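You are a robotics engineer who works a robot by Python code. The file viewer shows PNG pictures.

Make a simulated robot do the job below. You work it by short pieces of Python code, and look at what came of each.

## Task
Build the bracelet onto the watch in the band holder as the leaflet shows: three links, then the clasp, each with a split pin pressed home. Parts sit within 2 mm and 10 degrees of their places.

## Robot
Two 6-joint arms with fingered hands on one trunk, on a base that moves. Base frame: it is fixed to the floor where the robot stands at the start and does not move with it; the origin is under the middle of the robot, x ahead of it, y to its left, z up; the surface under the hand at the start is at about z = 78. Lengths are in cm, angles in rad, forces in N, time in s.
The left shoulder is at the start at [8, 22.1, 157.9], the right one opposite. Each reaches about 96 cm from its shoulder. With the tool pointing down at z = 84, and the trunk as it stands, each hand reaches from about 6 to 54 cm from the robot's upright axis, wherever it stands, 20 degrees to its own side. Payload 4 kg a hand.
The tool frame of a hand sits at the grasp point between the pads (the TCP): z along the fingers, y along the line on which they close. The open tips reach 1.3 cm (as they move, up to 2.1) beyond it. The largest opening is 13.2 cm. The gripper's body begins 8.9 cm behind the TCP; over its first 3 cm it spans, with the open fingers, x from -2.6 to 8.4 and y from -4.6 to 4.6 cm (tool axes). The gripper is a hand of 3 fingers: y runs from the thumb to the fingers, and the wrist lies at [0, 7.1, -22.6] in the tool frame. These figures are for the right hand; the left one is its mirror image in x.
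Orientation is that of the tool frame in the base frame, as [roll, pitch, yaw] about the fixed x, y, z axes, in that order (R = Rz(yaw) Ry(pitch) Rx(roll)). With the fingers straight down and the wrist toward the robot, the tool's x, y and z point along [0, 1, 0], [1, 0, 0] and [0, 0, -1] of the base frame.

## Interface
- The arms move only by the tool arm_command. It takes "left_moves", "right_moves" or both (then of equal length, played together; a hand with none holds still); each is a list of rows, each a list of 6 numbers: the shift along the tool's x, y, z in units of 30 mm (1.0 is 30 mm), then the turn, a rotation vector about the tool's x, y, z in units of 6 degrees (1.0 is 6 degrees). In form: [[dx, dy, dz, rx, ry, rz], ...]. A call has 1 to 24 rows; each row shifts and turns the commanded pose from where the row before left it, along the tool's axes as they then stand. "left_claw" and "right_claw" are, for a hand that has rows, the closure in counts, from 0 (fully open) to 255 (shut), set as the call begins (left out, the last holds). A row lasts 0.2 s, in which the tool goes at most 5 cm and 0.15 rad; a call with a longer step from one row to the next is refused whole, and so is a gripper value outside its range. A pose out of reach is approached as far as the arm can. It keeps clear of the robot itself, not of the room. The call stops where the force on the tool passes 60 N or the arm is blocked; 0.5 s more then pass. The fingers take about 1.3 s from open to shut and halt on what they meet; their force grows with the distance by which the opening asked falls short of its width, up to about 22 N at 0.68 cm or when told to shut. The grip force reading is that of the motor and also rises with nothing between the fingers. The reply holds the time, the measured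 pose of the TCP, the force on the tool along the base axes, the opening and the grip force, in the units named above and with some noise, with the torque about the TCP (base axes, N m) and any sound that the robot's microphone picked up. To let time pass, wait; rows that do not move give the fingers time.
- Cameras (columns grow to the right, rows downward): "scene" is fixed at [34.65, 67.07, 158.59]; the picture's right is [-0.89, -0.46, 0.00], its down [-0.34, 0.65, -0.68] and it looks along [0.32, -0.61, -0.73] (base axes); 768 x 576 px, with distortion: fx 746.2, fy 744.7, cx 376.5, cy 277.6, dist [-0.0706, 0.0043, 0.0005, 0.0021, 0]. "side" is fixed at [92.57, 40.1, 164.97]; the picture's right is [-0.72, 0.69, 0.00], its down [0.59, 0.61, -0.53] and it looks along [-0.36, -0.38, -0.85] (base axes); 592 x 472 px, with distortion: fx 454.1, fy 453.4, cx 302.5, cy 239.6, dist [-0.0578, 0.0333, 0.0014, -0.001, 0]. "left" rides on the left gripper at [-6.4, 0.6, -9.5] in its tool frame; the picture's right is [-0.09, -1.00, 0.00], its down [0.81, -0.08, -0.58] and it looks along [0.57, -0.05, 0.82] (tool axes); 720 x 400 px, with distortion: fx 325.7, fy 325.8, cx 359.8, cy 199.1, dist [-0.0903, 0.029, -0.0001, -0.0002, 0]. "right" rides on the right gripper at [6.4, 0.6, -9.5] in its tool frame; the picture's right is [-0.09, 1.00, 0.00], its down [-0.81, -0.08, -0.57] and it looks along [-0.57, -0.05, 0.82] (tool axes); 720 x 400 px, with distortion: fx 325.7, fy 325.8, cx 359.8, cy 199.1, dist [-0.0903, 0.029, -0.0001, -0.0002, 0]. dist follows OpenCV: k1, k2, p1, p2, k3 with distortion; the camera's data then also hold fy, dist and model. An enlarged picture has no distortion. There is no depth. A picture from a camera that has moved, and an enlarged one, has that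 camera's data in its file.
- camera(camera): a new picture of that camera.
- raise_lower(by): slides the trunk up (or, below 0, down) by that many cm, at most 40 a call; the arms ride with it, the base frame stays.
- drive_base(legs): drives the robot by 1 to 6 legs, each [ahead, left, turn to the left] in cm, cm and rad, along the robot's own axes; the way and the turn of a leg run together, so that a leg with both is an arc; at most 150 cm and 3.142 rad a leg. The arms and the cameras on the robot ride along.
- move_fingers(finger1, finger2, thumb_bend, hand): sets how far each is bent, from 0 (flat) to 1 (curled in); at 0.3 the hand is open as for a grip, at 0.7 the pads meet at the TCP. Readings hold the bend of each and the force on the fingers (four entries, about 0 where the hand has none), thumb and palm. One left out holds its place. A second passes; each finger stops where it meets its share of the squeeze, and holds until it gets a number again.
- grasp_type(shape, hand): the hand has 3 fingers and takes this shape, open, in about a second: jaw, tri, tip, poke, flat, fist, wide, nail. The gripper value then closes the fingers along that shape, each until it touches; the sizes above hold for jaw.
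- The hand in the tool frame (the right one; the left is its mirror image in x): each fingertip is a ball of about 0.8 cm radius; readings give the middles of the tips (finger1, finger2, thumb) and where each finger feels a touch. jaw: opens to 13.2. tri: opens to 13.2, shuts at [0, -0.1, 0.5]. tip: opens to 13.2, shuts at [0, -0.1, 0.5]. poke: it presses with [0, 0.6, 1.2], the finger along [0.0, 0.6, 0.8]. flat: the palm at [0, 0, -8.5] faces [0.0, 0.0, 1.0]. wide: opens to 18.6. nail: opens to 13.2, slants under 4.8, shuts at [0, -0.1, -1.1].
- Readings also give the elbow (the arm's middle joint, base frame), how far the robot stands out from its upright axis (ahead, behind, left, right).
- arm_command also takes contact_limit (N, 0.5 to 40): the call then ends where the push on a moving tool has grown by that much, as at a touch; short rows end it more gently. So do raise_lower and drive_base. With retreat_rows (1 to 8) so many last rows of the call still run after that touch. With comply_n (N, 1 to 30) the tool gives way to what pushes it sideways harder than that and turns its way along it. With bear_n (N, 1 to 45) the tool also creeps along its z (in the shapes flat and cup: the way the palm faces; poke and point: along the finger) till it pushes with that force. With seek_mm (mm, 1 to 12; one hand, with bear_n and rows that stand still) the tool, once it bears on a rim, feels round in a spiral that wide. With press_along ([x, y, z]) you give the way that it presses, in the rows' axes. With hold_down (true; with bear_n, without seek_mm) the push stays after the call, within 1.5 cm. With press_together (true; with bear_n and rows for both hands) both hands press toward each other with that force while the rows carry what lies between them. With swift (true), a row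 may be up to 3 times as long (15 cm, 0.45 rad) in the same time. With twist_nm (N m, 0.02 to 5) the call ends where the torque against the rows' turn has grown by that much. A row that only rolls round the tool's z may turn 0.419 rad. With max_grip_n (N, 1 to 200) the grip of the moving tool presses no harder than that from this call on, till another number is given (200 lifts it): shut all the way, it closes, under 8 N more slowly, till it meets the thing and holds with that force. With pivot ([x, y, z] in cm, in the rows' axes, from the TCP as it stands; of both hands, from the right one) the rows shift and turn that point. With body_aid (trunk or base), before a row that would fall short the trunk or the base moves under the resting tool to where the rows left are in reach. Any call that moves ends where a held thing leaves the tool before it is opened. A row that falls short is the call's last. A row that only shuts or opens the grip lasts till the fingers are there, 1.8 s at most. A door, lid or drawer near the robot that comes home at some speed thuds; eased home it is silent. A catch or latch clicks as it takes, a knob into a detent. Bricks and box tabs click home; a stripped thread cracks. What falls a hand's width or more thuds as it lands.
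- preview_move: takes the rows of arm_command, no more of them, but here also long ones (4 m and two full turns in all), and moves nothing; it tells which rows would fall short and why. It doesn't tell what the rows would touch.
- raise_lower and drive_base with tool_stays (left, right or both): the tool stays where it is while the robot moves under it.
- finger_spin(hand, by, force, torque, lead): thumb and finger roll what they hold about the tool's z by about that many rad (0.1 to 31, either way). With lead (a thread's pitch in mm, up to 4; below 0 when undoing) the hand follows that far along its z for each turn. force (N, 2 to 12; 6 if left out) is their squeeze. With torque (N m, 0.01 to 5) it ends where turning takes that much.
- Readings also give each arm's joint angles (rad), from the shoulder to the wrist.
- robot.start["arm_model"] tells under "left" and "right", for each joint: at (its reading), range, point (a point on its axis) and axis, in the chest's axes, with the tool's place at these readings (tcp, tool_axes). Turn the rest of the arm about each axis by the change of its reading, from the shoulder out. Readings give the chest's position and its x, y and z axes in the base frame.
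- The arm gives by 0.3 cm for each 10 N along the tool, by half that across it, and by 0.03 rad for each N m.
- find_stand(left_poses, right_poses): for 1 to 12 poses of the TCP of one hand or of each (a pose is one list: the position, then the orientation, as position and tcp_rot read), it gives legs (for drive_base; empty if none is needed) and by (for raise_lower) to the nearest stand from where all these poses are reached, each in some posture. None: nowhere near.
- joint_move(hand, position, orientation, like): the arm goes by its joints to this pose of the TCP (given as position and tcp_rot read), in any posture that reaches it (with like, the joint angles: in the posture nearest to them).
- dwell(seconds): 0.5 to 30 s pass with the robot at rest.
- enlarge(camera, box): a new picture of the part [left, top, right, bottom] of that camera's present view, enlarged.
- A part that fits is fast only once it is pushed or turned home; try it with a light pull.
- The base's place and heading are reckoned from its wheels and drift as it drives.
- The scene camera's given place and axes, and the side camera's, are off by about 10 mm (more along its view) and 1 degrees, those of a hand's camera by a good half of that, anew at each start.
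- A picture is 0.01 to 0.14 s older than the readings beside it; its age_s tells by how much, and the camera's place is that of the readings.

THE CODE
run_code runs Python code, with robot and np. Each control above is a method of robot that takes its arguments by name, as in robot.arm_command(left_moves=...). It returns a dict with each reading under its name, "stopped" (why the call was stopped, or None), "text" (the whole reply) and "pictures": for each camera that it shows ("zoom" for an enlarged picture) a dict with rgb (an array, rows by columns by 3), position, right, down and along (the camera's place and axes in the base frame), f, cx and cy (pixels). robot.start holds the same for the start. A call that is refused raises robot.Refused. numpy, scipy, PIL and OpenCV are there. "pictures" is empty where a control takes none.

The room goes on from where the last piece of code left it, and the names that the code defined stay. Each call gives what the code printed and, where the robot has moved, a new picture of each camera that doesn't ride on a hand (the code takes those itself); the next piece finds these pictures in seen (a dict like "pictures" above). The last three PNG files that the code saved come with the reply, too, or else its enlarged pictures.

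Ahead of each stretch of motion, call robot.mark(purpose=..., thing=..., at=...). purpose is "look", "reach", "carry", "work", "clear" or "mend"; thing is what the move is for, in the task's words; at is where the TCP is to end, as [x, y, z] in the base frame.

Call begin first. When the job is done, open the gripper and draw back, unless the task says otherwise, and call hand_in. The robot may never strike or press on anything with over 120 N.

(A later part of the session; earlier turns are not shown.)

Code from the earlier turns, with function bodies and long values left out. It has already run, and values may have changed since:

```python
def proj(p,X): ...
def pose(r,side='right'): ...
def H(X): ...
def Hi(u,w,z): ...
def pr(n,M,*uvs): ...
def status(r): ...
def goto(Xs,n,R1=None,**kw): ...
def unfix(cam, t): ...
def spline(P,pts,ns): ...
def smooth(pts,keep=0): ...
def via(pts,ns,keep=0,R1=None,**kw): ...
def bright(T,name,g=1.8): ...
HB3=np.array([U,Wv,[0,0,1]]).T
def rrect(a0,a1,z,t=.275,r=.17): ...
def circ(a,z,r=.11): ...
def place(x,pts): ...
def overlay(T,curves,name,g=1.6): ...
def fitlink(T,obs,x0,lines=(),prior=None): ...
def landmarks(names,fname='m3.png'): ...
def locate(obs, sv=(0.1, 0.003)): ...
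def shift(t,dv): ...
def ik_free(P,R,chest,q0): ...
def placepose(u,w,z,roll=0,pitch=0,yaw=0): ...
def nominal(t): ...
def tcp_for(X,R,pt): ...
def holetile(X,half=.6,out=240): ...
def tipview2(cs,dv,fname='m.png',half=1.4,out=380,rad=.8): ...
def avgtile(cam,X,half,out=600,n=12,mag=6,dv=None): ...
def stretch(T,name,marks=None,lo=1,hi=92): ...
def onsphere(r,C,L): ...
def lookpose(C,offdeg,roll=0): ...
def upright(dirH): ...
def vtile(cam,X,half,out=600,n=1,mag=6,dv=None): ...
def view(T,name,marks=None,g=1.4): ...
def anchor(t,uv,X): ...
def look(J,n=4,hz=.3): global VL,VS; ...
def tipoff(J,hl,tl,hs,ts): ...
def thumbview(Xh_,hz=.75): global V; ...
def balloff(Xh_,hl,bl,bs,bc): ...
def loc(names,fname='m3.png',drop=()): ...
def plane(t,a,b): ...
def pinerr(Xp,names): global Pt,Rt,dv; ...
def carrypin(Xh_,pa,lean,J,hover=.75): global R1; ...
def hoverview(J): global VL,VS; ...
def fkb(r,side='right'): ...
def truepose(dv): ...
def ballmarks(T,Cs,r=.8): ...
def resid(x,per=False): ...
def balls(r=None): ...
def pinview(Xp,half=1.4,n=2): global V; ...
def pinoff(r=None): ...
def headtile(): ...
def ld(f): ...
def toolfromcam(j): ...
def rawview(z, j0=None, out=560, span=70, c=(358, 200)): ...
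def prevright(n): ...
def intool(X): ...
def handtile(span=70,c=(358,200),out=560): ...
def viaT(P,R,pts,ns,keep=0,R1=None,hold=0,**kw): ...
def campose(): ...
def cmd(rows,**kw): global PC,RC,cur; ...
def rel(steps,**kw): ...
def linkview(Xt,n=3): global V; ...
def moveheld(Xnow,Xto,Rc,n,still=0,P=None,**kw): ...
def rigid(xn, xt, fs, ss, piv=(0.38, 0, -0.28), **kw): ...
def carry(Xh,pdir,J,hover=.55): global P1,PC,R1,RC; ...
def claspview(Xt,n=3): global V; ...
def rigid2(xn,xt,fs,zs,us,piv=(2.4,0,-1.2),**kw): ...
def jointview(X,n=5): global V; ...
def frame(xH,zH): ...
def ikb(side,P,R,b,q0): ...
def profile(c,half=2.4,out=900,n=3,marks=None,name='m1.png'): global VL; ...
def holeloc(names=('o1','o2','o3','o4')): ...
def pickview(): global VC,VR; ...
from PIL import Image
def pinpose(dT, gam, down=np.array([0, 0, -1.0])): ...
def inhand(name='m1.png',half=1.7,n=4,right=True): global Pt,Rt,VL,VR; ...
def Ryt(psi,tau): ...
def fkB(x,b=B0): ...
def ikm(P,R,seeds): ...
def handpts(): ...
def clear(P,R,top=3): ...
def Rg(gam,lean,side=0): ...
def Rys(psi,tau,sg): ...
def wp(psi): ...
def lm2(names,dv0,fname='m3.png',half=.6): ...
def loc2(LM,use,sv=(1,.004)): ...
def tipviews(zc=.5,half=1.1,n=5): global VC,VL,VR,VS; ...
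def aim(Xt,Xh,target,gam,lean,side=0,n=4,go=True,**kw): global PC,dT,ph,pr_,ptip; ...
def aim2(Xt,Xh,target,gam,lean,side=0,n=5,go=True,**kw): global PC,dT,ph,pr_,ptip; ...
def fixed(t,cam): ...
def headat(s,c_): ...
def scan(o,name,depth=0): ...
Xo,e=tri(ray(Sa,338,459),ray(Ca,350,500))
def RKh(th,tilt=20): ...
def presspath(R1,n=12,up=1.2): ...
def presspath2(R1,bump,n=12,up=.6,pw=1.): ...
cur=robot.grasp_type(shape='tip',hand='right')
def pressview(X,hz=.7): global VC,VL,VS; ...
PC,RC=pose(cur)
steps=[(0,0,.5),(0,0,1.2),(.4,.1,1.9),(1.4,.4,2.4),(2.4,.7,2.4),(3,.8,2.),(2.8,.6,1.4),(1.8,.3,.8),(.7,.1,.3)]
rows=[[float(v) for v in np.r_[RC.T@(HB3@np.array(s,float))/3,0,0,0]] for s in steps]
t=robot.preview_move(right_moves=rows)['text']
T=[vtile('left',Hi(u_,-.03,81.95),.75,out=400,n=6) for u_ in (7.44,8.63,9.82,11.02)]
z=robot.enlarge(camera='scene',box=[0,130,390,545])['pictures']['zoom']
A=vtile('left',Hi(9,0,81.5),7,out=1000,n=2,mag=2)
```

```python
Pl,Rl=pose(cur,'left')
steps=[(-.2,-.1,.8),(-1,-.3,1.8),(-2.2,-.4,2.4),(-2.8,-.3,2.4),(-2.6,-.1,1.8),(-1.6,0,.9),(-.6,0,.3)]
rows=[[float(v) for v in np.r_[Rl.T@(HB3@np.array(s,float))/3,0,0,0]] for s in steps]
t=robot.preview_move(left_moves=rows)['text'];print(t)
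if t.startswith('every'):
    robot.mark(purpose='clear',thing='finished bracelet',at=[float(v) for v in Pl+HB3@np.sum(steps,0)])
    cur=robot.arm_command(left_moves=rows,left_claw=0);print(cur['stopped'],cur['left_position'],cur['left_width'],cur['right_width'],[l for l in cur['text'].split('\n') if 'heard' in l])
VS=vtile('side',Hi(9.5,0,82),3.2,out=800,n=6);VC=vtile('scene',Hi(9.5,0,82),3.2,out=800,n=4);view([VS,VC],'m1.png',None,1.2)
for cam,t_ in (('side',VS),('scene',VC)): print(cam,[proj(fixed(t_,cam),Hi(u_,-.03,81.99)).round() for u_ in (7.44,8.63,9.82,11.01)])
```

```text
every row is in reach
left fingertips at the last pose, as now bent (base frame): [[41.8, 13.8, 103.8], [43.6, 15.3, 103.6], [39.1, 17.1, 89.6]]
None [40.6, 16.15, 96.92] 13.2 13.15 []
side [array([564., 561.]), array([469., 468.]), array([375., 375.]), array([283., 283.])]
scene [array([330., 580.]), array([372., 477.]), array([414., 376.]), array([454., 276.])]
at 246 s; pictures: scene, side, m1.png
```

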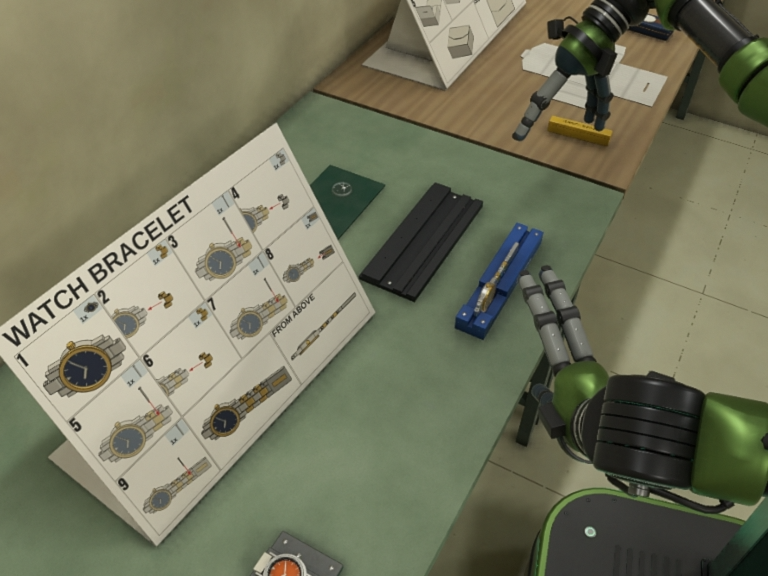

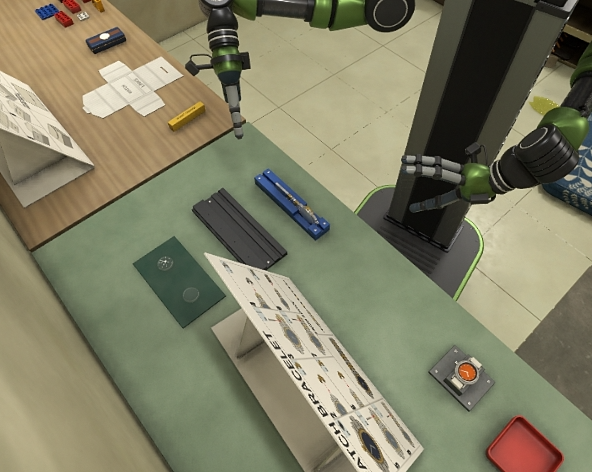

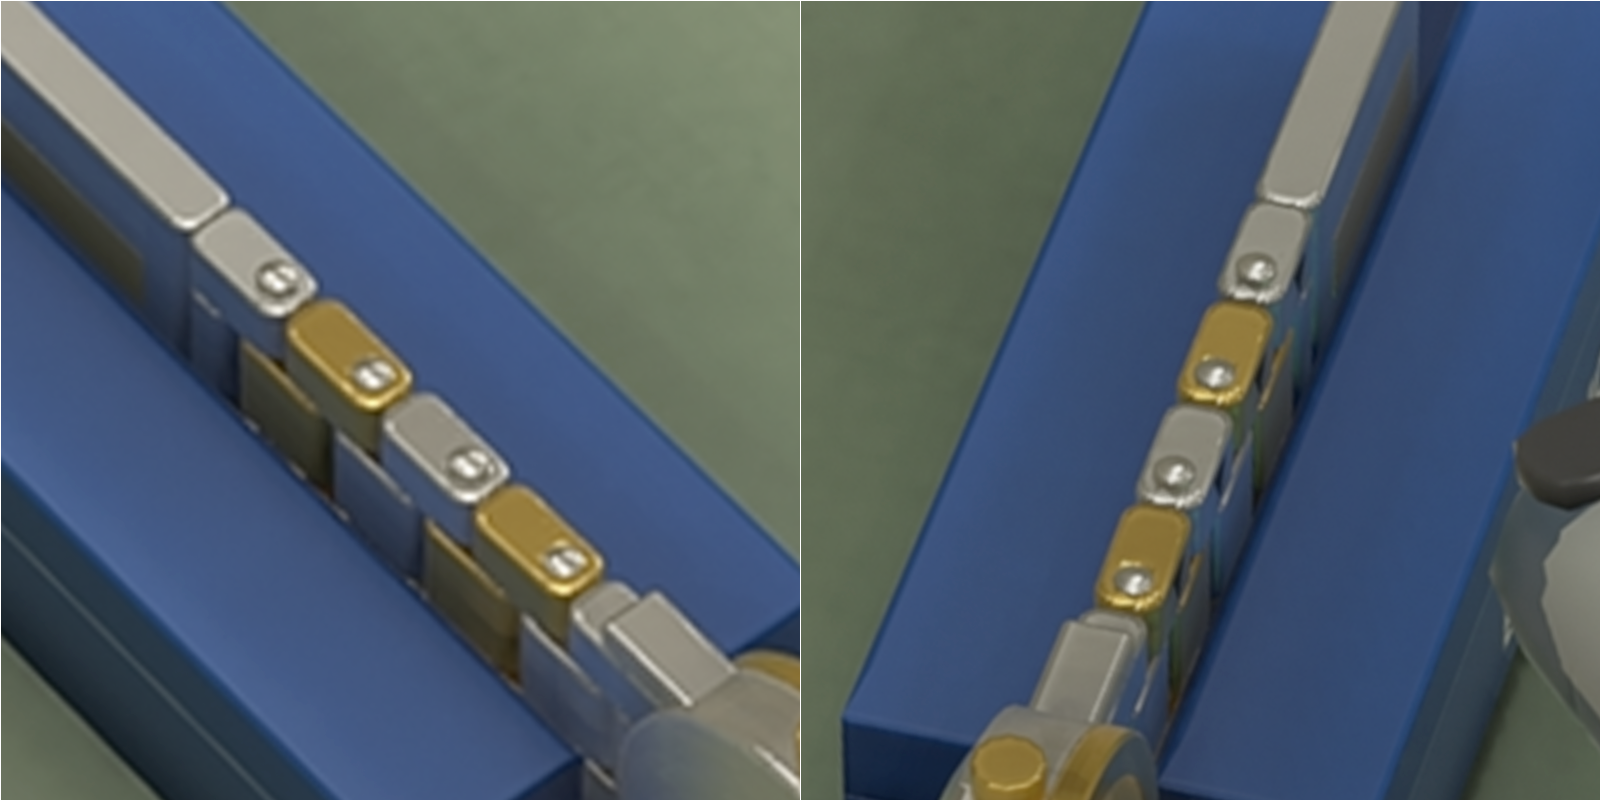

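Request:
hand_in()

```text
Handed in.
```

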